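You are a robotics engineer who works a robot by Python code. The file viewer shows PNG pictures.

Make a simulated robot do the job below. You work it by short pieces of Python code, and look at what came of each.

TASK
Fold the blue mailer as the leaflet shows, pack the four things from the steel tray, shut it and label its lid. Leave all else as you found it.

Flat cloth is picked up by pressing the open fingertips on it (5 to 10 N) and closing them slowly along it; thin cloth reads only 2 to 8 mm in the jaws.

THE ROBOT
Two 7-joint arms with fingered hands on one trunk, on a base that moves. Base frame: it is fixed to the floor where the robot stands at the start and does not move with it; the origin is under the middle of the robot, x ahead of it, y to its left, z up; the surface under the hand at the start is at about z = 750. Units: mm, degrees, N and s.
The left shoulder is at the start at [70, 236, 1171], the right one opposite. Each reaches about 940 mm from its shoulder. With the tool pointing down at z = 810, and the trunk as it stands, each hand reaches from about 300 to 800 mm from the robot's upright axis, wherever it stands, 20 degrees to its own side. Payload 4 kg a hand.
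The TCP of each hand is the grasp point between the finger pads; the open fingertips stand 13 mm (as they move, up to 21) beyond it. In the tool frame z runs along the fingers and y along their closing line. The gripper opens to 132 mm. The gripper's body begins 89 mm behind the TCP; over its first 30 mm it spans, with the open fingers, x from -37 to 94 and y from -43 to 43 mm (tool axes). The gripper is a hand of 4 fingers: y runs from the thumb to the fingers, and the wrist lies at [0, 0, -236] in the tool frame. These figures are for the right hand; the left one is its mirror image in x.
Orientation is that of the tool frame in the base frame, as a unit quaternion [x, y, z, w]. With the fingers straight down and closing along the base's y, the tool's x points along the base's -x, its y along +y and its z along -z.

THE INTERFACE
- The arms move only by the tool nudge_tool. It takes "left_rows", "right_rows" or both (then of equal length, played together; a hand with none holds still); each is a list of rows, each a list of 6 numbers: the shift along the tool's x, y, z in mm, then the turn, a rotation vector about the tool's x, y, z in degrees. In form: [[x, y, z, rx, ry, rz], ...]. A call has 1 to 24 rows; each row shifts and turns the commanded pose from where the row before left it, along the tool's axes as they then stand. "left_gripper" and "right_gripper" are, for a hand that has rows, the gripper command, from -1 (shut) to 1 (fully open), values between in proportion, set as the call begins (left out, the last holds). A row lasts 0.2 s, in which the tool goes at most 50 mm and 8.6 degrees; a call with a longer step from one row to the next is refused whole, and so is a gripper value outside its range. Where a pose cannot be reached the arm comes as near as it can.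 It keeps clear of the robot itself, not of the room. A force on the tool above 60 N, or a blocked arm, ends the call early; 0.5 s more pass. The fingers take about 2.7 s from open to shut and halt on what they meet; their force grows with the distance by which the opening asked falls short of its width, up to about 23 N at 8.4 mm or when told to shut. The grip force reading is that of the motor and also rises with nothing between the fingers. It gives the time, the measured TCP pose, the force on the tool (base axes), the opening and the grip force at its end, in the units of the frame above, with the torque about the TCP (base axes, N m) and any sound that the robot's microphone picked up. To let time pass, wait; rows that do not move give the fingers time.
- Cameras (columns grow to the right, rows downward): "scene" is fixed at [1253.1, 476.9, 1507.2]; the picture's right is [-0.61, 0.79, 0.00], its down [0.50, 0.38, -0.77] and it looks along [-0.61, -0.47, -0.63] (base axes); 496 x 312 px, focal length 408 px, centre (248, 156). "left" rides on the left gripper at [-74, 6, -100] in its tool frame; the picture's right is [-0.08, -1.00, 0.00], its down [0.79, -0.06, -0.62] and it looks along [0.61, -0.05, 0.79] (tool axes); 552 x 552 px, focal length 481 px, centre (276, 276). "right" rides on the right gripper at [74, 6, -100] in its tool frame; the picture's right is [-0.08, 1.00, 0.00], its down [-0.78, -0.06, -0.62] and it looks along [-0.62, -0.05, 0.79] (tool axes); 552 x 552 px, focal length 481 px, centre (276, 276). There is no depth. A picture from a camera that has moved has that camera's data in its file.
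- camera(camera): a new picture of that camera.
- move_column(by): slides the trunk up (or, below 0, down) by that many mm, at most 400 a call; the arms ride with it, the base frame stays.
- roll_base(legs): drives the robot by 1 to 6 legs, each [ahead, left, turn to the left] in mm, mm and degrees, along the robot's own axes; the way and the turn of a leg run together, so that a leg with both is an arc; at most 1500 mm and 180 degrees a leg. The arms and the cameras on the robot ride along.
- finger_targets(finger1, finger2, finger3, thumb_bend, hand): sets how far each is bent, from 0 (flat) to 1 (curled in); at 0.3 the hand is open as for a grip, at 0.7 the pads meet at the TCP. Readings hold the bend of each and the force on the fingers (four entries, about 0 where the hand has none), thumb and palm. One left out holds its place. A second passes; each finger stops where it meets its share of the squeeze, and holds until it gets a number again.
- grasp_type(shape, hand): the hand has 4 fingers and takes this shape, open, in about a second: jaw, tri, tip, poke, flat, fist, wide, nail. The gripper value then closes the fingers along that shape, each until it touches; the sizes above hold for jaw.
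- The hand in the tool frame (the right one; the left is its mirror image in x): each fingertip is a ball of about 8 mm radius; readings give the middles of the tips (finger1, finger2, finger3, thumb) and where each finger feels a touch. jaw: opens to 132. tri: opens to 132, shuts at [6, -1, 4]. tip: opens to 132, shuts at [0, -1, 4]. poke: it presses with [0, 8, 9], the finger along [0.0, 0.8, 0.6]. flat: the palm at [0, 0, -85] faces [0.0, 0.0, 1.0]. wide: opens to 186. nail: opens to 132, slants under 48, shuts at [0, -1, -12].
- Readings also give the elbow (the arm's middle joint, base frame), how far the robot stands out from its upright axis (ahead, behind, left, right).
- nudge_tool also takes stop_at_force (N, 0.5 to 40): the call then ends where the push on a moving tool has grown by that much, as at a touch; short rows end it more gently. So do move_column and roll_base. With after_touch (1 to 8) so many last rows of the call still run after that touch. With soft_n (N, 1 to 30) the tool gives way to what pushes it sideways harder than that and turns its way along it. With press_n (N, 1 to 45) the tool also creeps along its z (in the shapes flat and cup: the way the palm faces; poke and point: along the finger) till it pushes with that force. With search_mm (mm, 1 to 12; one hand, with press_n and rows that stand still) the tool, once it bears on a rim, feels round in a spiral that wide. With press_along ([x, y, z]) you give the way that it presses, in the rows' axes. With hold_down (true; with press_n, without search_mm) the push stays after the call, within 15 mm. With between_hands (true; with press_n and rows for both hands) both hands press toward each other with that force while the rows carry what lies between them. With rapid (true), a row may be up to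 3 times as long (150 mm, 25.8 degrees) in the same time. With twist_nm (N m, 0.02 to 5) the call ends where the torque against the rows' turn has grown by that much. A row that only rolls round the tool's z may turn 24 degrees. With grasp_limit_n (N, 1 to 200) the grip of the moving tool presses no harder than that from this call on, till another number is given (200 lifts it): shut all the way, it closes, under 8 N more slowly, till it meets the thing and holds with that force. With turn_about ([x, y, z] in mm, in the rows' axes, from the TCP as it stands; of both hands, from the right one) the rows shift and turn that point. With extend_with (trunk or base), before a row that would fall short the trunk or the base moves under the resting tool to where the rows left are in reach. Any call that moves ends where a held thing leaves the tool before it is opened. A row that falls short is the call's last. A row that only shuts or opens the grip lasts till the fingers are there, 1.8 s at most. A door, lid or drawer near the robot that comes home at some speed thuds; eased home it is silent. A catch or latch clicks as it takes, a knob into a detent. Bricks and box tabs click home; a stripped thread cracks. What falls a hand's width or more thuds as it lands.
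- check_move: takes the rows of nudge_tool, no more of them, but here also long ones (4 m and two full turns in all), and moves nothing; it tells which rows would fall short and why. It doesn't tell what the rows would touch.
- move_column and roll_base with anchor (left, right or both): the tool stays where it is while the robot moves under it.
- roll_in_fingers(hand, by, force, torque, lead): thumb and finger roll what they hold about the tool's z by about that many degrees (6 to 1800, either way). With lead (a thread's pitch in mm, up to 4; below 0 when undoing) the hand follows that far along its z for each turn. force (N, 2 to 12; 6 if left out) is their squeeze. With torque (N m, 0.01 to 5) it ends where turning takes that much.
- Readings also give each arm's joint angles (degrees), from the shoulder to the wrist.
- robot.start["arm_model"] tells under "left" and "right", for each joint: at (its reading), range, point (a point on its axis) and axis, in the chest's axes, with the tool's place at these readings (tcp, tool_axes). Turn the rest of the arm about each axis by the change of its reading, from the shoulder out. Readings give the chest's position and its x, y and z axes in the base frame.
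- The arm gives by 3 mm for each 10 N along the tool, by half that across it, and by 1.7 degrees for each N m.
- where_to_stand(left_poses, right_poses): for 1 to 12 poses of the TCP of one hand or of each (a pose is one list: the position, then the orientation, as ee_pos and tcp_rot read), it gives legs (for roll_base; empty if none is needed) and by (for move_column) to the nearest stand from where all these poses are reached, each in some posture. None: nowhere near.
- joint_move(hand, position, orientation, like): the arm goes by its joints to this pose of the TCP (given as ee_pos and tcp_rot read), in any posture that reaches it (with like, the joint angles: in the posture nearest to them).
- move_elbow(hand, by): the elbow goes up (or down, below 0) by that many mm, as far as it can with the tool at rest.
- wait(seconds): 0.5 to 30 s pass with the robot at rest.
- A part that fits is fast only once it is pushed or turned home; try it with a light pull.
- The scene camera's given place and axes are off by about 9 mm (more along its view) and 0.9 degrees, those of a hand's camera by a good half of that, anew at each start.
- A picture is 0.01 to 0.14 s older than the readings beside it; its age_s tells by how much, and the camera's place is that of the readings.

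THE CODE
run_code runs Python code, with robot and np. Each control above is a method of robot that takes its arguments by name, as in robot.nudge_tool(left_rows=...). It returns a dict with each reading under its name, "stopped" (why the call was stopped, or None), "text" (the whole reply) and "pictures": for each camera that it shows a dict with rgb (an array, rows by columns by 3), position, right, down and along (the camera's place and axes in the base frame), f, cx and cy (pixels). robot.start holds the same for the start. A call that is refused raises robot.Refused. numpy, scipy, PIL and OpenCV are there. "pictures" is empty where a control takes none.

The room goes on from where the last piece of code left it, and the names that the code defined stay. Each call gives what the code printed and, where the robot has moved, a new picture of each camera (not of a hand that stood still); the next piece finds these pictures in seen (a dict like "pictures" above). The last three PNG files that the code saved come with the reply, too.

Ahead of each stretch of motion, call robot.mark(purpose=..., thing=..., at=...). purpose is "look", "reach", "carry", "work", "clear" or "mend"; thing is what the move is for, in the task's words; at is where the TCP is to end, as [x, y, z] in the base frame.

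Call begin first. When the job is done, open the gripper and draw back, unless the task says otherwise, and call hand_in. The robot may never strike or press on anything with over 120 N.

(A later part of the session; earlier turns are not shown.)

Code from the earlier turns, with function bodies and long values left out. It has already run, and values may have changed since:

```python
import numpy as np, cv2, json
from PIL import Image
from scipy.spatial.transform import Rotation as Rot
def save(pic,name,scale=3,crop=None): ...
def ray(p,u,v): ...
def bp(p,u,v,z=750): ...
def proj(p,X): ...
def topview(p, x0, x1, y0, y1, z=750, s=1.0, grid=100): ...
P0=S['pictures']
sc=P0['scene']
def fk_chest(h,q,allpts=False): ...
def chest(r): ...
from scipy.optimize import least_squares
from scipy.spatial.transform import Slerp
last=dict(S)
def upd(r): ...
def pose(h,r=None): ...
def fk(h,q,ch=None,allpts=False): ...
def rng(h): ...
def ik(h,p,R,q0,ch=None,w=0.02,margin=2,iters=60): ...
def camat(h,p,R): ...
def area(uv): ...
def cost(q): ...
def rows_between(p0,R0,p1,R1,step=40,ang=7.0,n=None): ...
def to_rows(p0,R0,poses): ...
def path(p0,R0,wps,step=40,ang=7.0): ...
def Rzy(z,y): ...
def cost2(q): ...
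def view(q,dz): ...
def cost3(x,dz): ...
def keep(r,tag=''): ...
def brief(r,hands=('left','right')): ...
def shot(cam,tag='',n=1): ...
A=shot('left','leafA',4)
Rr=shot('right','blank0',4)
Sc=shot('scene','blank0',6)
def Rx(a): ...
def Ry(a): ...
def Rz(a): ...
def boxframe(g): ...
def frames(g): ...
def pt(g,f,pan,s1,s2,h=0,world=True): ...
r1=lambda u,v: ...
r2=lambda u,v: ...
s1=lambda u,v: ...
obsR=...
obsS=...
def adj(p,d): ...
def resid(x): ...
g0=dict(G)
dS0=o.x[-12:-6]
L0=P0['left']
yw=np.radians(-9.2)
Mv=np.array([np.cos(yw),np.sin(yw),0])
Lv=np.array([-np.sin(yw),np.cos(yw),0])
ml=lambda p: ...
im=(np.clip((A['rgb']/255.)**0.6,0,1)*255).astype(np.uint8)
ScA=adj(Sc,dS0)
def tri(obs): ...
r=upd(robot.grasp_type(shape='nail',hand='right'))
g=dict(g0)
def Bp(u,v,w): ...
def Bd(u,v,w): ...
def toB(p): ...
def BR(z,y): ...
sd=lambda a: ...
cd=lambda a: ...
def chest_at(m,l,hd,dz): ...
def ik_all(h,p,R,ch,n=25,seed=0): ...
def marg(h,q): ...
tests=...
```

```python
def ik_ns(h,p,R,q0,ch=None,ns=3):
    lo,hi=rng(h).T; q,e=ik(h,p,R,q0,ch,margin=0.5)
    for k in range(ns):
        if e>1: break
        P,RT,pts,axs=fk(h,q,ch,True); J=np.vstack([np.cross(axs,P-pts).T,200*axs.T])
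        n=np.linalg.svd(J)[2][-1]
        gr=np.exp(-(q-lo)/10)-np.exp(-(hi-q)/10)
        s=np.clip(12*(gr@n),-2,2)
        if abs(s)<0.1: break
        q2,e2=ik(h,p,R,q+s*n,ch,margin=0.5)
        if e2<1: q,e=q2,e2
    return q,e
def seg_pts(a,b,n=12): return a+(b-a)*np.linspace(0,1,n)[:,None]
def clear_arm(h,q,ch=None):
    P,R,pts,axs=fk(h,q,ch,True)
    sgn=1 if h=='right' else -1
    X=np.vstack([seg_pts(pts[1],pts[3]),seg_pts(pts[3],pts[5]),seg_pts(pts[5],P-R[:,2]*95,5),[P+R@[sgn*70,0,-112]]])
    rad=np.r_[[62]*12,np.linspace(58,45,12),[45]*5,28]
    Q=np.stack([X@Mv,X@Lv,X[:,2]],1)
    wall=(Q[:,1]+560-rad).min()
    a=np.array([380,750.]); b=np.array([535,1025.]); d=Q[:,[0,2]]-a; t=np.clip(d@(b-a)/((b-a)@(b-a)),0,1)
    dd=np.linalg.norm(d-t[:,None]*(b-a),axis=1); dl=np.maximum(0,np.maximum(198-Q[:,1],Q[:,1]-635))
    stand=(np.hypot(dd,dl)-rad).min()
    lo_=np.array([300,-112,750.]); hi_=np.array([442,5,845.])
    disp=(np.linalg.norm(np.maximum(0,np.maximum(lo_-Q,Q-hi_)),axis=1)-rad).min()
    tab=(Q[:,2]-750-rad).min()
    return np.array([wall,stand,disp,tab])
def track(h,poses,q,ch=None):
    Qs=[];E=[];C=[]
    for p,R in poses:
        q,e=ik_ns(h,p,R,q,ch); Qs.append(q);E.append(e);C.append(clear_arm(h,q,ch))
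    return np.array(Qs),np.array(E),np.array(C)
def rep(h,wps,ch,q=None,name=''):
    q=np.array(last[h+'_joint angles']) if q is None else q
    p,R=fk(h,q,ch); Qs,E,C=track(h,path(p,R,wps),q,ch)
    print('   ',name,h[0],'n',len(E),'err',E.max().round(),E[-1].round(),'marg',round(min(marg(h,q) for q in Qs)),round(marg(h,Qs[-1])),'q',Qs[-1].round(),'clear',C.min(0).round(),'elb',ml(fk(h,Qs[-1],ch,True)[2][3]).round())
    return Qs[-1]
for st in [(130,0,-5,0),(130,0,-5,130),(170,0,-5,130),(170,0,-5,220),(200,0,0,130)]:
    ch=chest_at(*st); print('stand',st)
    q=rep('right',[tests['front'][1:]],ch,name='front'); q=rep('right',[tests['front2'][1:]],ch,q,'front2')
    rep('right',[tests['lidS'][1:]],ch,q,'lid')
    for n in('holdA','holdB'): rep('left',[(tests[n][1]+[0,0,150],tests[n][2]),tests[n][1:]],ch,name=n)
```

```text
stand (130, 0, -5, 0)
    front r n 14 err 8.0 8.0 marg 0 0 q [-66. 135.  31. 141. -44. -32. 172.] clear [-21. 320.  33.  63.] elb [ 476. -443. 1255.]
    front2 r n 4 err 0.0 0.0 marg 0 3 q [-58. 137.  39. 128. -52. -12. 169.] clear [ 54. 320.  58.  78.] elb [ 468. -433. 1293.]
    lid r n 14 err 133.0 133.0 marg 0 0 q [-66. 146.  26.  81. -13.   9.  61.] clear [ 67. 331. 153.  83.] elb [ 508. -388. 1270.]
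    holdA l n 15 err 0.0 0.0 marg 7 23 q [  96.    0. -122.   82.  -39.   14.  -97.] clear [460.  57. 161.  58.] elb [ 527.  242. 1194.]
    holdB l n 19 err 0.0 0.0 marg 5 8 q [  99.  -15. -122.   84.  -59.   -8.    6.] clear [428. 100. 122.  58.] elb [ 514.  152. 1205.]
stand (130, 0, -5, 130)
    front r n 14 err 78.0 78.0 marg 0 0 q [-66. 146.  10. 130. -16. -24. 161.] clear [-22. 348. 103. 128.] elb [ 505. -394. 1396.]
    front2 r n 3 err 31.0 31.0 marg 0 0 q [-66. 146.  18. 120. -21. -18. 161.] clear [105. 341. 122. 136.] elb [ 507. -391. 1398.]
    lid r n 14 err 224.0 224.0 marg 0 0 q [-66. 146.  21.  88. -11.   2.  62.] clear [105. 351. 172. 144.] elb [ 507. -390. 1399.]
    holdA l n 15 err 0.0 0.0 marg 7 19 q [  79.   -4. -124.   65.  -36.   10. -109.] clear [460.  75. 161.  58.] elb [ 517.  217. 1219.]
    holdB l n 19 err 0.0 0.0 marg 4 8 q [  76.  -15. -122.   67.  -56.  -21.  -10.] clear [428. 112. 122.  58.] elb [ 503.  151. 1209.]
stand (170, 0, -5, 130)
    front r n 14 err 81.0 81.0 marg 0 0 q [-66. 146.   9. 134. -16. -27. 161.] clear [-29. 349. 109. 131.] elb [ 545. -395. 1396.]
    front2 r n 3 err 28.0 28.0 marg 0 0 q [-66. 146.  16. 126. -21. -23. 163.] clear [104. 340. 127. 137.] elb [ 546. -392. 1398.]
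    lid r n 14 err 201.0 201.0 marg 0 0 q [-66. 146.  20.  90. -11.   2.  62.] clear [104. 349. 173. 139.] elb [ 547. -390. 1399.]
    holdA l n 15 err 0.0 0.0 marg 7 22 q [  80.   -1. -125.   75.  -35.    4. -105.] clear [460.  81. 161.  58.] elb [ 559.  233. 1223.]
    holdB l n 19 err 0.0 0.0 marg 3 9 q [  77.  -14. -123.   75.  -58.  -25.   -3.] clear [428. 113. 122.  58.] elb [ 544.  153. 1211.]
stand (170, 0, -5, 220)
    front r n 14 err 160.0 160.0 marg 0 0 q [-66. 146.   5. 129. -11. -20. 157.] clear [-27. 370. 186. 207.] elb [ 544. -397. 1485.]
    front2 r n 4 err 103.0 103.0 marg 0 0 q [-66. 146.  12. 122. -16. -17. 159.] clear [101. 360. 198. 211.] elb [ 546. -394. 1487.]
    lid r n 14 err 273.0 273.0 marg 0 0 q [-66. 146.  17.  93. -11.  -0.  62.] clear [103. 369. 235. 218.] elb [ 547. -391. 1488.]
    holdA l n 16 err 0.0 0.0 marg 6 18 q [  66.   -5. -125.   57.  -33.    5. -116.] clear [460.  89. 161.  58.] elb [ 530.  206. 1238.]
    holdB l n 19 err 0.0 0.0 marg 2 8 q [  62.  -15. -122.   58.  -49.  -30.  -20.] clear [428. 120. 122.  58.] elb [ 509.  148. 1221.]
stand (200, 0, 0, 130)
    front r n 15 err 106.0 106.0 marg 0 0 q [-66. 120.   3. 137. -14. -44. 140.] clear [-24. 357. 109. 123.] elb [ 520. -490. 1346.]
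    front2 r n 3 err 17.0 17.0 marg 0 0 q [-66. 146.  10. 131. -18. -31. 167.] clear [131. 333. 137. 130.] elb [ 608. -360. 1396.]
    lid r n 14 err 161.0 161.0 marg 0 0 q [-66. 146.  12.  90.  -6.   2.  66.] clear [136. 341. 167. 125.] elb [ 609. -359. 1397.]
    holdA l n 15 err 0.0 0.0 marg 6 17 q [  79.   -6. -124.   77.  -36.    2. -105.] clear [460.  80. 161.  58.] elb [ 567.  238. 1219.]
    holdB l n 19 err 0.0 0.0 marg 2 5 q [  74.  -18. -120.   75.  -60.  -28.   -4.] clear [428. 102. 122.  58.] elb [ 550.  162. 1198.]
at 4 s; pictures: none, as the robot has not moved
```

```python
def best(h,p,R,ch,n=14,normal=True):
    sol=[]
    for q in ik_all(h,p,R,ch,n):
        q,e=ik_ns(h,p,R,q,ch,ns=25)
        if normal and q[1]>88: continue
        if not any(np.abs(q-s).max()<15 for s in sol): sol.append(q)
    sol.sort(key=lambda q:-marg(h,q)); return sol
tests['holdC']=('left',Bp(-40,10,12),BR((sd(20),0,-cd(20)),(1,0,0)))
tests['holdD']=('left',Bp(-40,10,12),BR((0,sd(20),-cd(20)),(0,1,0)))
for st in [(120,130,-15,120),(170,130,-15,120),(170,130,-25,170),(170,130,-15,200)]:
    ch=chest_at(*st); print('stand',st)
    for n,(h,p,R) in tests.items():
        sol=best(h,p,R,ch,10)
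        if not sol: print('   ',n,'none')
        for q in sol[:2]: print('   ',n,round(marg(h,q)),q.round(),'elbow',ml(fk(h,q,ch,True)[2][3]).round(),'clear',clear_arm(h,q,ch).round())
```

```text
stand (120, 130, -15, 120)
    front 30 [ 39.  65. -73. 114. -54. -38. 116.] elbow [ 248. -422. 1163.] clear [ 76. 313.  28.  63.]
    front 28 [  76.   62. -119.  115.  -40.  -32.  125.] elbow [ 307. -421. 1232.] clear [ 77. 313.  28.  63.]
    front2 27 [  89.   53. -120.  105.  -49.  -18.  132.] elbow [ 366. -392. 1272.] clear [106. 323. 143. 123.]
    front2 17 [  5.  -5.  15. 108.  -8. -98. -13.] elbow [229. -93. 950.] clear [303. 309.  65. 123.]
    holdA 15 [  67.   -8.  -98.   47.  -54.   -3. -122.] elbow [ 511.  247. 1155.] clear [460.  32. 161.  58.]
    holdA 14 [  56.   -9.  -69.   42.  -62.  -25. -144.] elbow [ 487.  248. 1110.] clear [460.   0. 161.  58.]
    holdB 8 [ 36. -15. -57.  56. -22. -78. -95.] elbow [ 405.  226. 1035.] clear [428.  37. 122.  58.]
    holdB 7 [ 47. -16. -65.  48. -50. -67. -62.] elbow [ 444.  213. 1077.] clear [428.  31. 122.  58.]
    lidS none
    holdC 13 [  74.  -10. -115.   51.  -44.    8.   71.] elbow [ 520.  240. 1186.] clear [460.  51. 110.  58.]
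    holdC 10 [ 41. -13. -34.  44. -58. -57.   8.] elbow [ 437.  238. 1056.] clear [461.  -6. 110.  58.]
    holdD 8 [ 44. -15. -62.  50. -45. -71. 111.] elbow [ 435.  218. 1065.] clear [375.  31. 122.  58.]
    holdD 8 [ 33. -15. -56.  58.  -7. -79.  69.] elbow [ 390.  223. 1025.] clear [375.  44. 118.  58.]
stand (170, 130, -15, 120)
    front 22 [ 34.  71. -74. 122. -48. -41. 115.] elbow [ 267. -434. 1178.] clear [ 64. 313.  28.  63.]
    front 18 [ -5.  56. -22. 120. -66. -48. 104.] elbow [ 195. -391. 1086.] clear [107. 313.  28.  63.]
    front2 28 [  87.   59. -119.  114.  -50.  -24.  133.] elbow [ 384. -412. 1268.] clear [ 86. 323. 143. 123.]
    front2 20 [ 57.  62. -80. 113. -64. -30. 125.] elbow [ 344. -417. 1194.] clear [ 81. 323. 143. 123.]
    holdA 20 [  66.   -3.  -98.   62.  -53.  -10. -115.] elbow [ 566.  275. 1147.] clear [460.  38. 161.  58.]
    holdA 19 [  50.   -4.  -68.   57.  -65.  -33. -136.] elbow [ 524.  278. 1078.] clear [461. -18. 161.  58.]
    holdB 11 [ 29. -12. -60.  67. -15. -84. -99.] elbow [ 428.  242. 1009.] clear [428.   8. 119.  58.]
    holdB 8 [ 47. -15. -73.  54. -64. -66. -42.] elbow [ 494.  216. 1076.] clear [428.  -1. 122.  58.]
    lidS none
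    holdC 17 [  73.   -6. -113.   64.  -45.   -1.   76.] elbow [ 578.  264. 1183.] clear [461.  61. 110.  58.]
    holdC 12 [ 33. -11. -36.  58. -64. -61.  17.] elbow [ 457.  253. 1024.] clear [460. -31. 110.  58.]
    holdD 11 [ 28. -12. -61.  68.  -2. -84.  69.] elbow [ 418.  240. 1004.] clear [375.  13. 116.  58.]
    holdD 9 [ 39. -14. -64.  59. -53. -76. 121.] elbow [ 470.  228. 1045.] clear [375.  -2. 122.  58.]
stand (170, 130, -25, 170)
    front 36 [ 42.  56. -84. 108. -45. -40. 106.] elbow [ 242. -414. 1180.] clear [ 84. 313.  28.  63.]
    front 26 [-11.   3.  12. 107. -58. -77.  32.] elbow [ 128. -125.  996.] clear [303. 313.  28.  63.]
    front2 25 [ 60.  46. -88.  99. -59. -30. 117.] elbow [ 328. -396. 1212.] clear [102. 323. 143. 123.]
    front2 19 [  1.  -4.  -1. 103.  11. -90. -27.] elbow [ 215. -101.  996.] clear [303. 323. 108. 123.]
    holdA 32 [  55.    9.  -88.   65.  -52.  -20. -122.] elbow [ 581.  282. 1146.] clear [460.  43. 161.  58.]
    holdA 25 [  40.    6.  -59.   63.  -59.  -39. -142.] elbow [ 529.  284. 1086.] clear [461. -12. 161.  58.]
    holdB 20 [ 31.  -3. -60.  66. -31. -78. -76.] elbow [ 473.  244. 1055.] clear [428.  -6. 122.  58.]
    holdB 19 [ 41.  -4. -69.  60. -54. -69. -47.] elbow [ 510.  226. 1089.] clear [428.  -0. 122.  58.]
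    lidS none
    holdC 29 [  68.    6. -112.   68.  -40.   -7.   76.] elbow [ 608.  260. 1203.] clear [461.  83. 110.  58.]
    holdC 24 [ 36.   4. -50.  62. -60. -45.  31.] elbow [ 511.  279. 1071.] clear [460. -28. 110.  58.]
    holdD 19 [ 39.  -4. -67.  61. -51. -71. 129.] elbow [ 504.  229. 1082.] clear [375.  -4. 122.  58.]
    holdD 19 [ 26.  -4. -58.  69.  -4. -80.  77.] elbow [ 444.  247. 1038.] clear [375.   7. 122.  58.]
stand (170, 130, -15, 200)
    front 35 [ 29.  64. -80. 109. -32. -40. 102.] elbow [ 274. -418. 1220.] clear [ 80. 313.  28.  63.]
    front 32 [-21.   9.  15. 108. -50. -67.  35.] elbow [ 115. -164. 1041.] clear [303. 313.  28.  63.]
    front2 31 [ 44.  58. -76. 103. -53. -34. 113.] elbow [ 337. -402. 1228.] clear [ 96. 323. 143. 123.]
    front2 18 [ -2.  -5.  24. 103. -46. -86.  16.] elbow [ 234.  -92. 1024.] clear [303. 320. 129. 123.]
    holdA 14 [  47.   -9.  -73.   41.  -52.  -26. -148.] elbow [ 505.  251. 1148.] clear [460.  25. 161.  58.]
    holdA 14 [  54.   -9.  -92.   43.  -49.  -13. -133.] elbow [ 525.  247. 1174.] clear [460.  44. 161.  58.]
    holdB 8 [ 31. -15. -67.  50. -12. -70. -96.] elbow [ 430.  225. 1098.] clear [428.  44. 122.  58.]
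    holdB 8 [ 37. -15. -73.  47. -30. -65. -75.] elbow [ 454.  219. 1117.] clear [428.  42. 122.  58.]
    lidS none
    holdC 13 [ 39. -10. -55.  42. -50. -40.  16.] elbow [ 479.  252. 1122.] clear [460.   8. 110.  58.]
    holdC 12 [  63.  -11. -114.   47.  -40.    1.   66.] elbow [ 542.  236. 1208.] clear [461.  69. 110.  58.]
    holdD 8 [ 32. -15. -67.  50. -14. -69.  86.] elbow [ 432.  225. 1099.] clear [375.  44. 122.  58.]
    holdD 8 [ 38. -15. -73.  46. -31. -65. 107.] elbow [ 457.  218. 1121.] clear [375.  43. 122.  58.]
at 4 s; pictures: none, as the robot has not moved
```

```python
def leg_to(m,l,hd):
    x,y,h0=last['robot x, y, heading']; d=(m*Mv+l*Lv)[:2]-[x,y]; th=hd-h0
    v=Rz(-(h0+th/2))[:2,:2]@d/np.sinc(np.radians(th/2)/np.pi)
    return [float(v[0]),float(v[1]),float(th)]
robot.mark(purpose='reach',thing='mailer front wall',at=Bp(85,-150,140).tolist())
r=upd(robot.move_column(by=150)); brief(r)
lg=leg_to(160,120,-18); print(lg)
r=upd(robot.roll_base(legs=[lg])); brief(r); print(last['robot x, y, heading'],last['chest position'],last['stands out'])
print(ml(pose('right')[0]),ml(pose('left')[0]))
ch=chest(last)
Rf=BR((0,sd(15),-cd(15)),(0,1,0)); Ppre=Bp(85,-160,130)
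qn=np.array(last['right_joint angles'])
for q in best('right',Ppre,Rf,ch,25):
    C=[];Pp=[]
    for s in np.linspace(0,1,21):
        qq=qn+(q-qn)*s; C.append(clear_arm('right',qq,ch)); Pp.append(ml(fk('right',qq,ch)[0]))
    print(q.round(),round(marg('right',q)),np.min(C,0).round(),np.min(Pp,0).round(),np.max(Pp,0).round())
```

```text
t=6.1 stopped=None
 L p=[419.5, 141.6, 1228.4] F=[-0.5, 0.2, -0.2] w=131.7 ff=[0.1, 0.1, 0.0, 0.1, 0.1, 0.1] q=[155, -13, -112, 140, -84, 18, -50]
 R p=[432.5, -466.4, 1127.6] F=[0.3, 0.3, 0.6] w=131.8 ff=[0.0, 0.0, 0.1, 0.1, 0.0, 0.0] q=[-13, 134, -1, 113, -56, 32, 38]
[161.0372566793918, 122.87628138042899, -17.8]
t=8.2 stopped=None
 L p=[625.2, 103.4, 1227.5] F=[0.2, 0.1, -0.9] w=131.7 ff=[0.0, 0.0, 0.0, 0.0, 0.0, 0.0] q=[155, -13, -112, 140, -84, 18, -50]
 R p=[452.8, -479.1, 1127.3] F=[0.3, -0.8, 0.3] w=131.8 ff=[0.0, 0.0, 0.0, 0.1, 0.0, 0.0] q=[-13, 134, -1, 113, -56, 32, 38]
[182.2, 95.4, -17.7] [184.2, 91.2, 1320.1] [489.0, 288.0, 303.0, 568.0]
[ 523.6 -400.5 1127.3] [ 600.6  202.  1227.5]
[ 36.  71. -62. 136. -72. -39. 134.] 8 [ 28. 317. 118. 178.] [ 436. -438.  881.] [ 521. -212. 1130.]
[ 51.  73. -79. 136. -67. -38. 135.] 8 [ 29. 316. 118. 178.] [ 432. -445.  881.] [ 521. -212. 1130.]
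[  87.   71. -120.  136.  -55.  -36.  137.] 8 [ 28. 316. 118. 176.] [ 429. -454.  878.] [ 521. -212. 1130.]
[ -20.   16.   -8.  136.   52. -104.  -42.] 8 [ 28. 316. 118. 178.] [ 478. -399.  881.] [ 699. -212. 1130.]
[ -21.   -4.    8.  137.   18. -102.  -34.] 7 [ 28. 316. 118. 173.] [ 478. -399.  881.] [ 685. -212. 1130.]
at 8 s; pictures: scene, right, left
```

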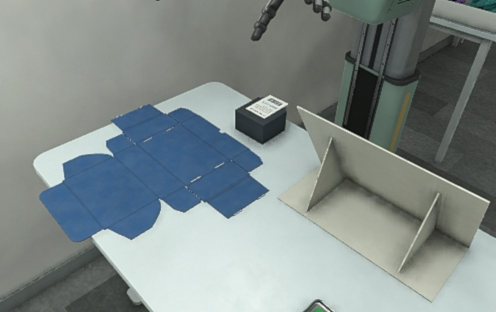

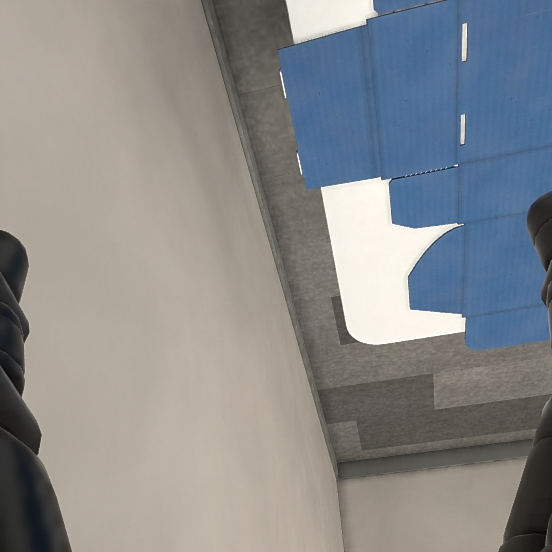

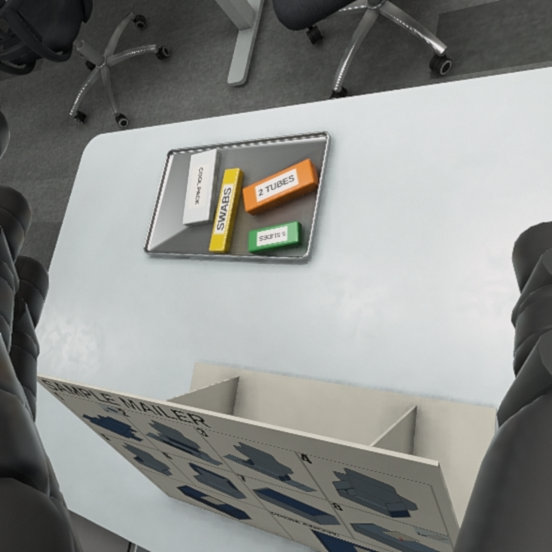

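```python
TR1=shot('left','tray1',3); Rr2=shot('right','blank1',3)
Ppre=Bp(85,-135,100)
q,e=ik_ns('right',Ppre,Rf,[36,71,-62,130,-66,-39,130],ch); print(q,e)
def quat(R): return Rot.from_matrix(R).as_quat().tolist()
r=upd(robot.joint_move(hand='right',position=Ppre.tolist(),orientation=quat(Rf),like=q.tolist())); brief(r); print(ml(np.array(last['right_elbow'])))
```

```text
[ 36.4  67.7 -64.7 128.1 -66.9 -39.9 127.3] 0.012289396258743411
t=11.9 stopped=None
 L p=[623.6, 103.3, 1228.1] F=[-0.4, -0.5, 0.2] w=131.7 ff=[0.0, 0.1, 0.0, 0.1, 0.0, 0.0] q=[155, -13, -112, 140, -84, 18, -50]
 R p=[462.3, -289.7, 851.3] F=[-0.8, 0.1, 0.7] w=131.8 ff=[0.1, 0.0, 0.1, 0.0, 0.1, 0.0] q=[34, 67, -62, 128, -68, -40, 128]
[ 256.4 -441.  1197.2]
at 12 s; pictures: scene, right
```

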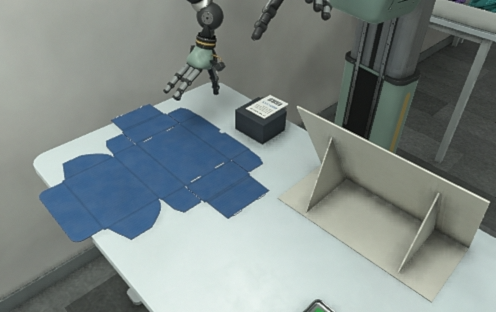

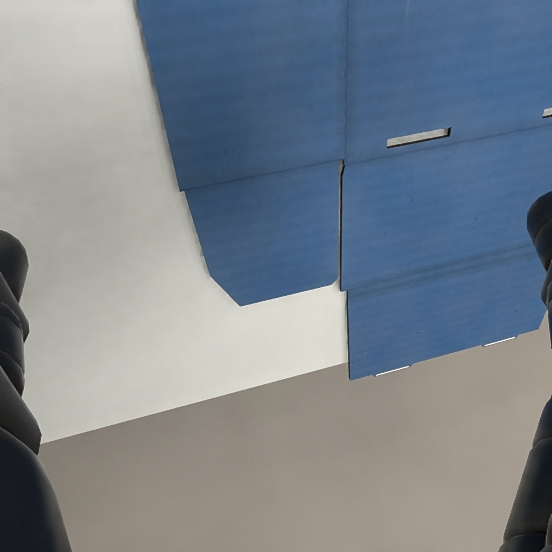

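```python
Rr3=shot('right','blank2',3)
def outlines(g):
    a,b,H,af,Le,ec,eh,Hs,s,Hi,bi,al,Ll,Lw,w1,w2,Lt=[g[k] for k in 'a b H af Le ec eh Hs s Hi bi al Ll Lw w1 w2 Lt'.split()]
    o={'base':[(-a,-b),(a,-b),(a,b),(-a,b)],'F':[(-af,0),(af,0),(af,H),(-af,H)],'B':[(-af,0),(af,0),(af,H),(-af,H)],
       'lid':[(-al,0),(al,0),(al,Ll),(-al,Ll)],'tuck':[(-al+2,0),(al-2,0),(al-2,Lt-15),(al-8,Lt-4),(al-18,Lt),(-al+18,Lt),(-al+8,Lt-4),(-al+2,Lt-15)]}
    for k in 'RL':
        o[k]=[(-b,0),(b,0),(b,Hs),(-b,Hs)]; o[k+'1']=[(-bi,0),(bi,0),(bi,s),(-bi,s)]; o[k+'2']=[(-bi,0),(bi,0),(bi,Hi),(-bi,Hi)]
        o['w'+k]=[(1,0),(5,15),(15,31),(35,48),(w1,Lw),(w2,Lw),(Ll-3,0)]
        for w in 'FB': o['e'+w+k]=[(2,0),(2,Le-3),(5,Le),(eh,Le),(H-2,ec),(H-2,0)]
    return o
def draw(cam,g,name,scale=2,crop=None,pts=None,pans=None):
    im=cam['rgb']; crop=crop or (0,0,im.shape[1],im.shape[0]); im=im[crop[1]:crop[3],crop[0]:crop[2]]
    im=cv2.resize(np.ascontiguousarray(im),None,fx=scale,fy=scale,interpolation=cv2.INTER_CUBIC)
    f=frames(g)
    for pan,ol in outlines(g).items():
        if pans and pan not in pans: continue
        X=np.array([pt(g,f,pan,*q) for q in ol]); X=np.vstack([seg_pts(X[i],X[(i+1)%len(X)],8) for i in range(len(X))])
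        ok=(X-cam['position'])@cam['along']>15
        uv=(proj(cam,X)-crop[:2])*scale
        for i in range(len(X)-1):
            if ok[i] and ok[i+1]: cv2.line(im,tuple((uv[i]*8-4).astype(int).tolist()),tuple((uv[i+1]*8-4).astype(int).tolist()),(255,200,0),1,cv2.LINE_AA,3)
    if pts is not None:
        for X in pts:
            uv=(proj(cam,X)-crop[:2])*scale; cv2.circle(im,tuple(uv.astype(int).tolist()),4,(255,0,0),1)
    Image.fromarray(im).save(name)
save(Rr3,'a.png',3.5,(150,90,552,400)); save(Rr2,'b.png',3.5,(260,0,552,360))
```

```text
at 12 s; pictures: a.png, b.png
```

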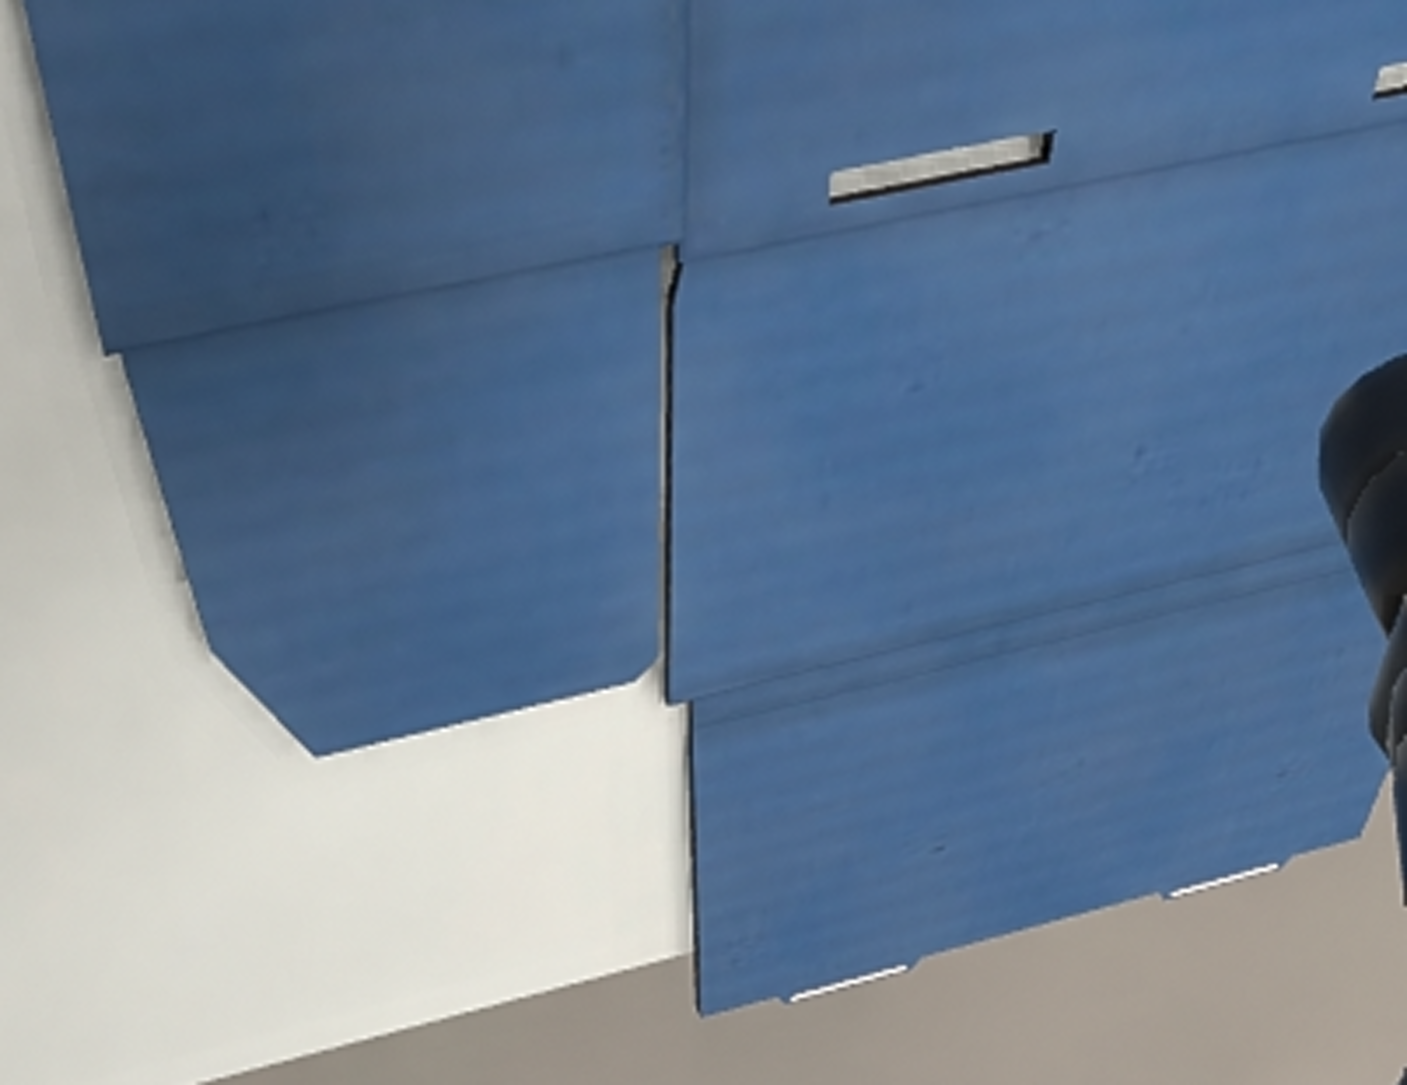

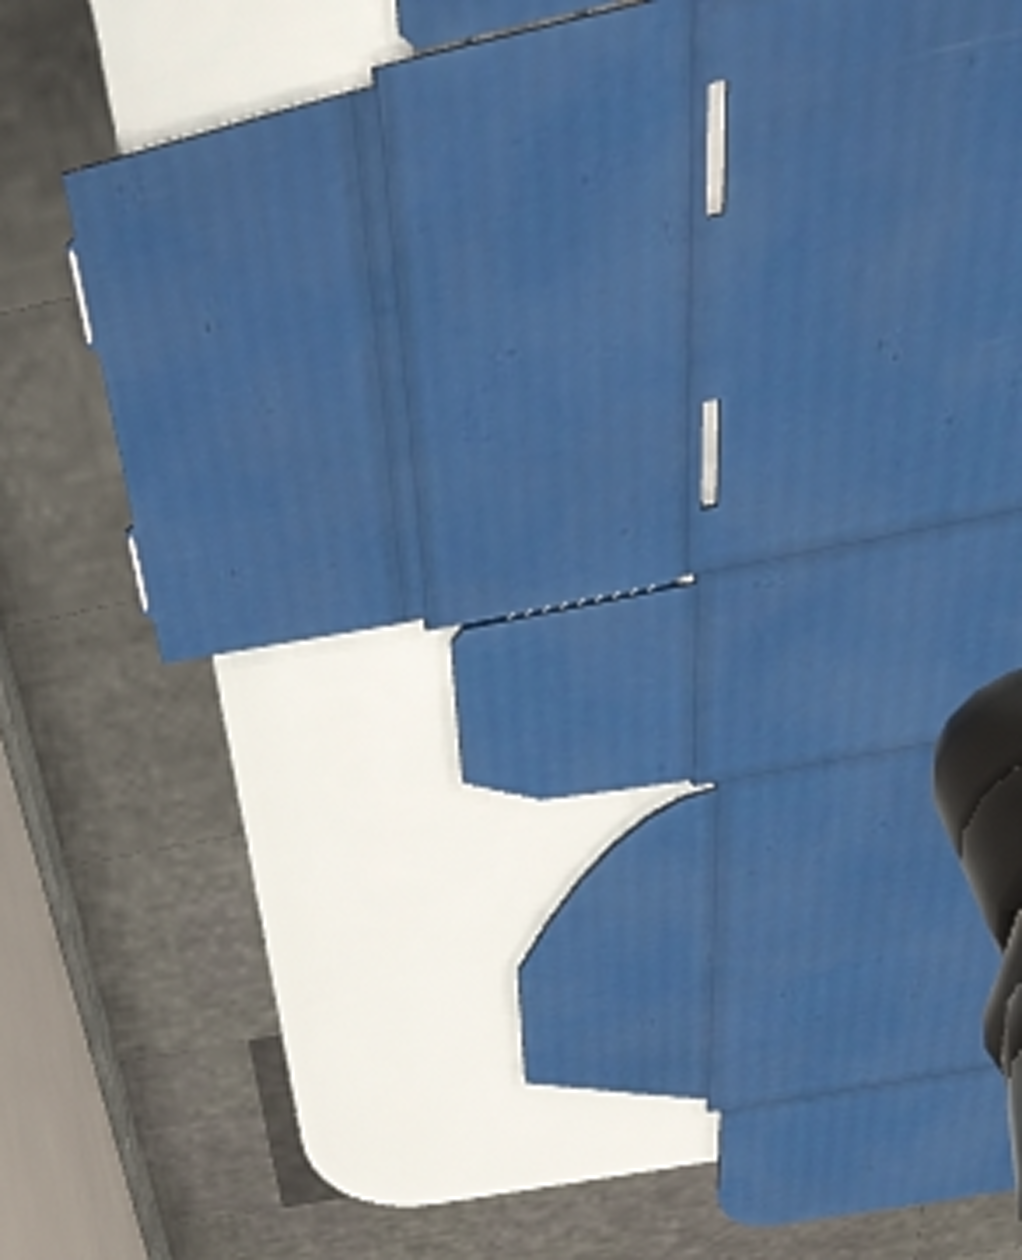

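```python
a3=lambda u,v:(150+u/3.5,90+v/3.5); a2=lambda u,v:(260+u/3.5,v/3.5)
obs3=[('base','a','-b',a3(684,262)),('F','af','H',a3(105,356)),('eFR','H-2','ec',a3(210,652)),('eFR','eh','Le',a3(317,758)),('R','-b','Hs',a3(671,703)),('R2','-bi','0',a3(694,725)),('R2','-bi','Hi',a3(701,1017)),('R2','bi','Hi',a3(1361,837))]
obs2=[('R','-b','Hs',a2(373,70)),('R2','-bi','Hi',a2(64,176)),('R2','bi','Hi',a2(163,662)),('R','b','Hs',a2(425,630)),('base','a','b',a2(688,573)),('eBR','eh','Le',a2(463,783)),('eBR','H-2','ec',a2(541,800)),('B','af','H',a2(694,786)),('lid','al','0',a2(715,784)),('wR','w1','Lw',a2(520,968)),('wR','w2','Lw',a2(526,1083)),('lid','al','Ll',a2(708,1110))]
def adjh(p,d):
    # mount error in the camera's own axes
    C=np.stack([p['right'],p['down'],p['along']],1); return adj(p,np.r_[C@d[:3],C@d[3:6]])
keys2='a b H af Le ec eh Hs s Hi bi al Ll Lw w1 w2 x y z yaw'.split()
def resid2(x):
    gg=dict(g); gg.update(zip(keys2,x)); f=frames(gg); n=len(keys2); dS=x[n:n+6]; dR=x[n+6:n+12]; out=[]
    for obs,cam,sg in((obsR,adjh(Rr,dR),0.7),(obs2,adjh(Rr2,dR),0.7),(obs3,adjh(Rr3,dR),1.0),(obsS,adj(Sc,dS),0.6)):
        for pan,e1,e2,uv in obs: out+=list((proj(cam,pt(gg,f,pan,eval(e1,{},gg),eval(e2,{},gg)))-uv)/sg)
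    out+=list(dS/[9,9,9,.7,.7,.7])+list(dR/[3,3,3,.35,.35,.35])+[(gg['z']-751.5)/4]
    return np.array(out)
o=least_squares(resid2,np.r_[[g[k] for k in keys2],np.zeros(12)])
cov=np.linalg.inv(o.jac.T@o.jac)
print({k:(round(v,1),round(e,1)) for k,v,e in zip(keys2,o.x.tolist(),np.sqrt(np.diag(cov)).tolist())}); print(o.x[-12:].round(2).tolist(),np.sqrt(np.mean(o.fun**2)))
g.update(zip(keys2,o.x)); dS=o.x[-12:-6]; dR=o.x[-6:]; dL=np.zeros(6)
def cal(p): return adj(p,dS) if p['f']<450 else adjh(p,dR if p.get('cam')=='right' else dL)
draw(cal(Rr3),g,'a.png',2); draw(cal(Sc),g,'b.png',3)
```

```text
{'a': (124.2, 1.0), 'b': (79.3, 0.3), 'H': (75.6, 0.3), 'af': (121.3, 1.0), 'Le': (74.3, 0.4), 'ec': (49.5, 0.4), 'eh': (59.3, 0.4), 'Hs': (78.6, 0.4), 's': (6.2, 0.5), 'Hi': (75.6, 0.5), 'bi': (73.9, 0.3), 'al': (114.3, 1.1), 'Ll': (155.2, 1.0), 'Lw': (67.6, 0.6), 'w1': (68.2, 0.8), 'w2': (124.9, 0.9), 'x': (614.4, 1.0), 'y': (-222.9, 1.1), 'z': (754.8, 2.3), 'yaw': (-9.8, 0.2)}
[0.91, 1.63, 4.72, 0.88, 0.33, -0.78, 0.9, 2.6, 1.66, -0.64, 0.13, 0.55] 1.1722867275026283
at 12 s; pictures: a.png, b.png
```

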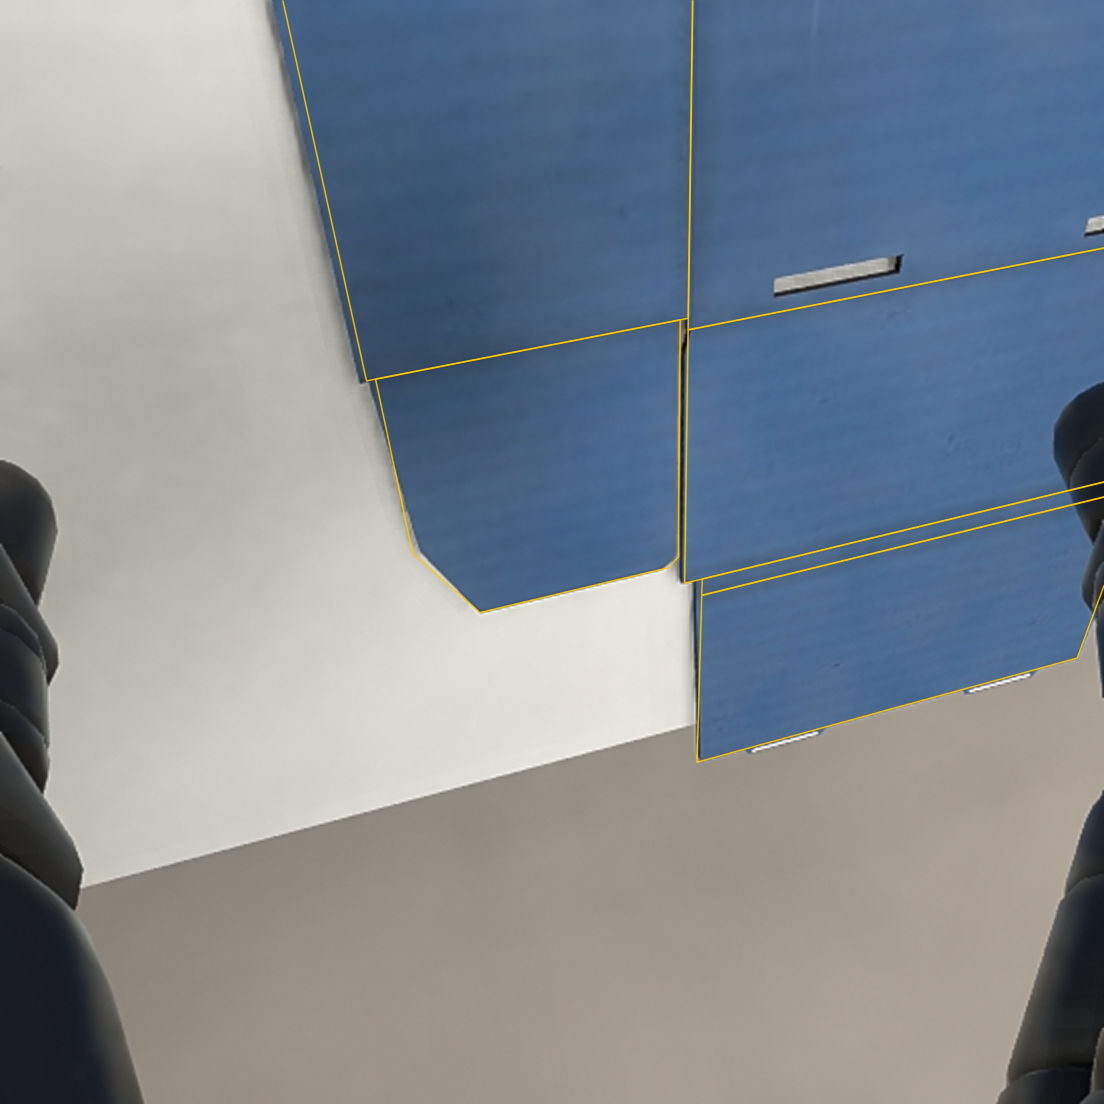

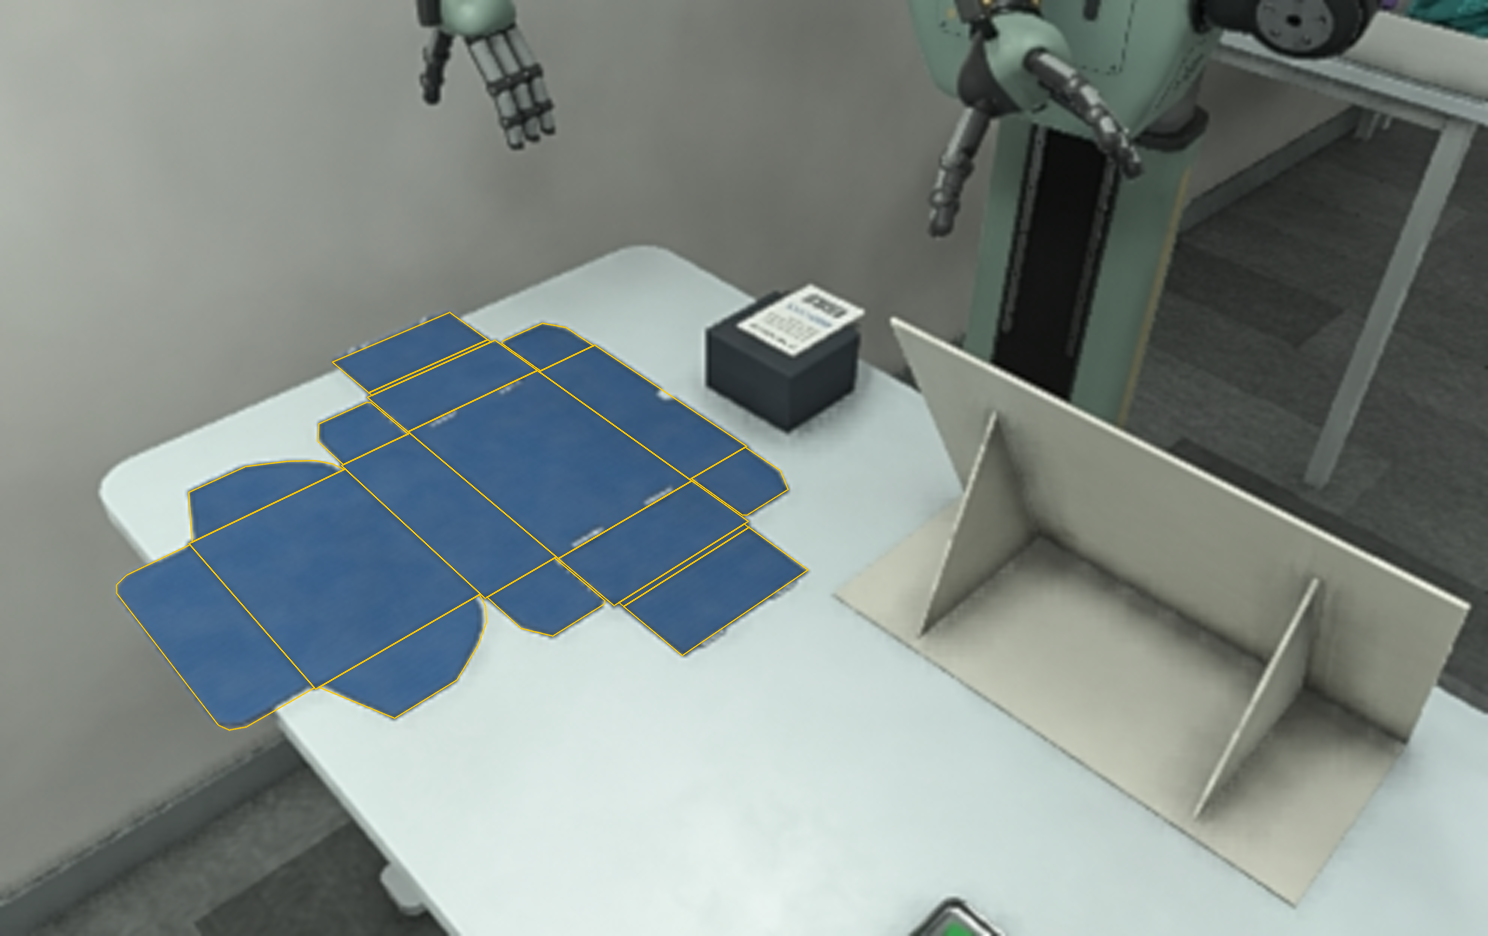

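```python
def resample(p0,R0,wps,n=None,step=40,ang=7.0):
    Ps=[np.array(p0,float)];Rs=[R0]
    for w in wps: Ps.append(np.array(w[0],float)); Rs.append(w[1] if w[1] is not None else Rs[-1])
    c=[max(np.linalg.norm(Ps[i+1]-Ps[i])/(wps[i][2] if len(wps[i])>2 else step),np.degrees(Rot.from_matrix(Rs[i].T@Rs[i+1]).magnitude())/ang,1e-6) for i in range(len(wps))]
    T=np.r_[0,np.cumsum(c)]
    if n is None: return max(1,int(np.ceil(T[-1]-1e-6)))
    sl=Slerp(T,Rot.from_matrix(np.array(Rs))); Ps=np.array(Ps)
    return [(np.array([np.interp(t,T,Ps[:,k]) for k in range(3)]),sl(min(t,T[-1])).as_matrix()) for t in np.linspace(0,T[-1],n+1)[1:]]
def plan(left=None,right=None,step=40,ang=7.0,n=None):
    W={h:w for h,w in(('left',left),('right',right)) if w}
    n=n or max(resample(*pose(h),w,None,step,ang) for h,w in W.items())
    return {h:resample(*pose(h),w,n,step,ang) for h,w in W.items()}
def rowsof(pl): return {h+'_rows':to_rows(*pose(h),ps) for h,ps in pl.items()}
def check(pl,verbose=True):
    rw=rowsof(pl); n=len(next(iter(rw.values())))
    if n>24:
        idx=np.unique(np.linspace(0,n-1,24).round().astype(int)); rw=rowsof({h:[ps[i] for i in idx] for h,ps in pl.items()})
    t=robot.check_move(**rw)['text']; ok='fall short' not in t
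    if verbose or not ok:
        print('n',n,'|',' / '.join(l for l in t.split('\n') if 'fingertips' not in l))
        for h,ps in pl.items():
            Qs,E,C=track(h,ps,np.array(last[h+'_joint angles'])); print('  ',h,'err',E.max().round(),'q',Qs[-1].round(),'clear wall/stand/disp/table',C.min(0).round())
    return ok
def run(pl,quiet=False,hold=0,**kw):
    rw=rowsof(pl)
    for k in rw: rw[k]+=[[0.]*6]*hold
    n=len(next(iter(rw.values()))); parts=int(np.ceil(n/24)); sz=int(np.ceil(n/parts))
    for i in range(0,n,sz):
        r=upd(robot.nudge_tool(**{k:v[i:i+sz] for k,v in rw.items()},**kw))
        if r['stopped']: break
    if not quiet: brief(r,list(pl))
    return r
def tips(h):
    p,R=pose(h); return p+np.array(last[h+'_fingertips'])@R.T
def state(h):
    print(h,'tcpB',toB(pose(h)[0]),'tipsB',toB(tips(h)).round(1).tolist(),'bend',last[h+'_bend'],'clear',clear_arm(h,np.array(last[h+'_joint angles'])).round())
gv=lambda w:float(np.clip(w/66-1,-1,1))
Rh=BR((0,0,-1),(-1,0,0)); Rf=BR((0,sd(15),-cd(15)),(0,1,0))
pl=plan(left=[(Bp(-130,30,300),BR((0.25,0,-1),(-1,0.25,0))),(Bp(-45,45,45),Rh)],right=[(Bp(85,-140,35),Rf)])
if check(pl):
    robot.mark(purpose='reach',thing='mailer base and front wall',at=Bp(-45,45,13).tolist())
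    r=run(pl,right_gripper=gv(40)); state('left'); state('right'); print(last['right_fingertips'])
```

```text
n 17 | every row is in reach
   left err 4.0 q [  73.  -22. -114.   31.  -66.    6. -115.] clear wall/stand/disp/table [441. 130. 204. 101.]
   right err 0.0 q [ 34.  65. -73. 120. -52. -43. 116.] clear wall/stand/disp/table [ 56. 305.  38.  87.]
t=16.0 stopped=None
 L p=[665.2, -185.1, 797.8] F=[-0.1, 0.7, -1.0] w=131.8 ff=[0.1, 0.0, 0.0, 0.0, 0.0, 0.0] q=[75, -23, -121, 34, -64, 12, -109]
 R p=[462.1, -282.3, 789.2] F=[0.0, 0.7, 0.2] w=40.2 ff=[0.0, 0.0, 0.1, 0.1, 0.0, 0.0] q=[29, 64, -67, 121, -54, -45, 116]
  | left joints allow a turn about the tool's z of: [0.0, 0.0]
  | right joints allow a turn about the tool's z of: [60.0, -290.0]
left tcpB [-45.9  43.7  43. ] tipsB [[-119.9, 66.8, 37.8], [-120.7, 44.6, 38.0], [-120.2, 21.6, 38.0], [29.7, 44.5, 39.3]] bend [0.3, 0.3, 0.3, 0.3] clear [441. 138. 202. 101.]
right tcpB [  84.5 -139.9   34.4] tipsB [[61.5, -45.0, 71.7], [84.4, -115.3, 52.3], [107.5, -45.2, 71.7], [84.1, -172.2, 39.0]] bend [0.01, 0.62, 0.01, 0.44] clear [ 66. 302.  37.  89.]
[[22.9, 101.4, -11.1], [0.0, 28.5, -10.8], [-23.1, 101.2, -10.9], [0.3, -29.9, -12.9]]
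at 16 s; pictures: scene, right, left
```

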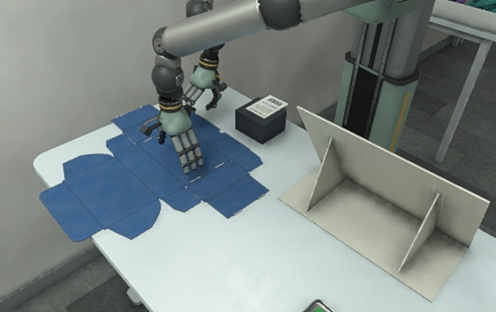

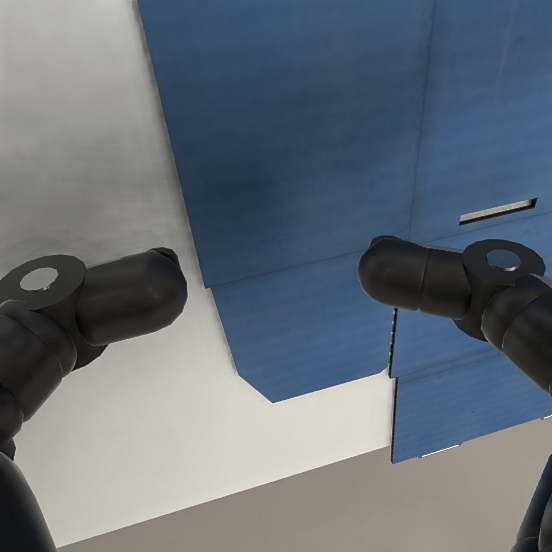

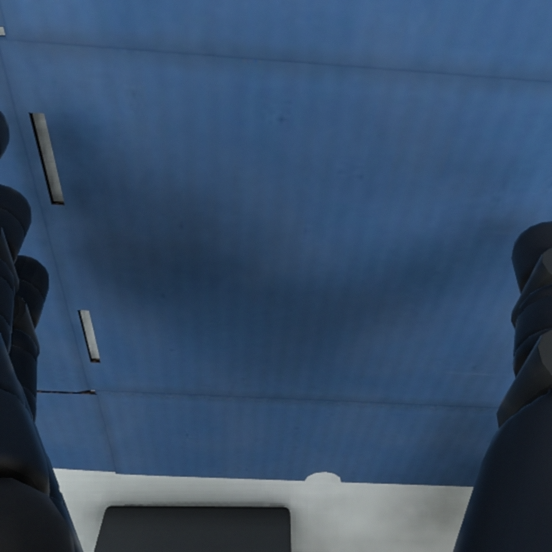

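```python
N1=shot('right','nail',4); Lh1=shot('left','hold',3)
im=(np.clip((N1['rgb']/255.)**0.45*1.3,0,1)*255).astype(np.uint8)
save(im,'a.png',6,(0,220,220,400)); save(im,'b.png',6,(340,210,552,390))
p,R=pose('right'); c=cal(N1)
def toolpt(c,p,R,u,v,x=0):
    o=R.T@(c['position']-p); d=R.T@ray(c,u,v); return o+d*(x-o[0])/d[0]
print(proj(c,tips('right')))
for n,(u,v,x) in dict(dipT=(38,279,10),dipF=(503,261,10),nailT=(172,249,0),nailF=(377,238,0),tipT=(187,285,0),tipF=(359,268,0)).items(): print(n,toolpt(c,p,R,u,v,x))
```

```text
[[769.  149.7]
 [387.6 266.1]
 [667.6 318. ]
 [140.2 287.5]]
dipT [ 10.  -48.2 -19.6]
dipF [ 10.   48.  -24.3]
nailT [  0.  -24.9   2.5]
nailF [ 0.  28.   0.9]
tipT [  0.  -18.8 -12.8]
tipF [  0.   21.8 -10.8]
at 16 s; pictures: a.png, b.png
```

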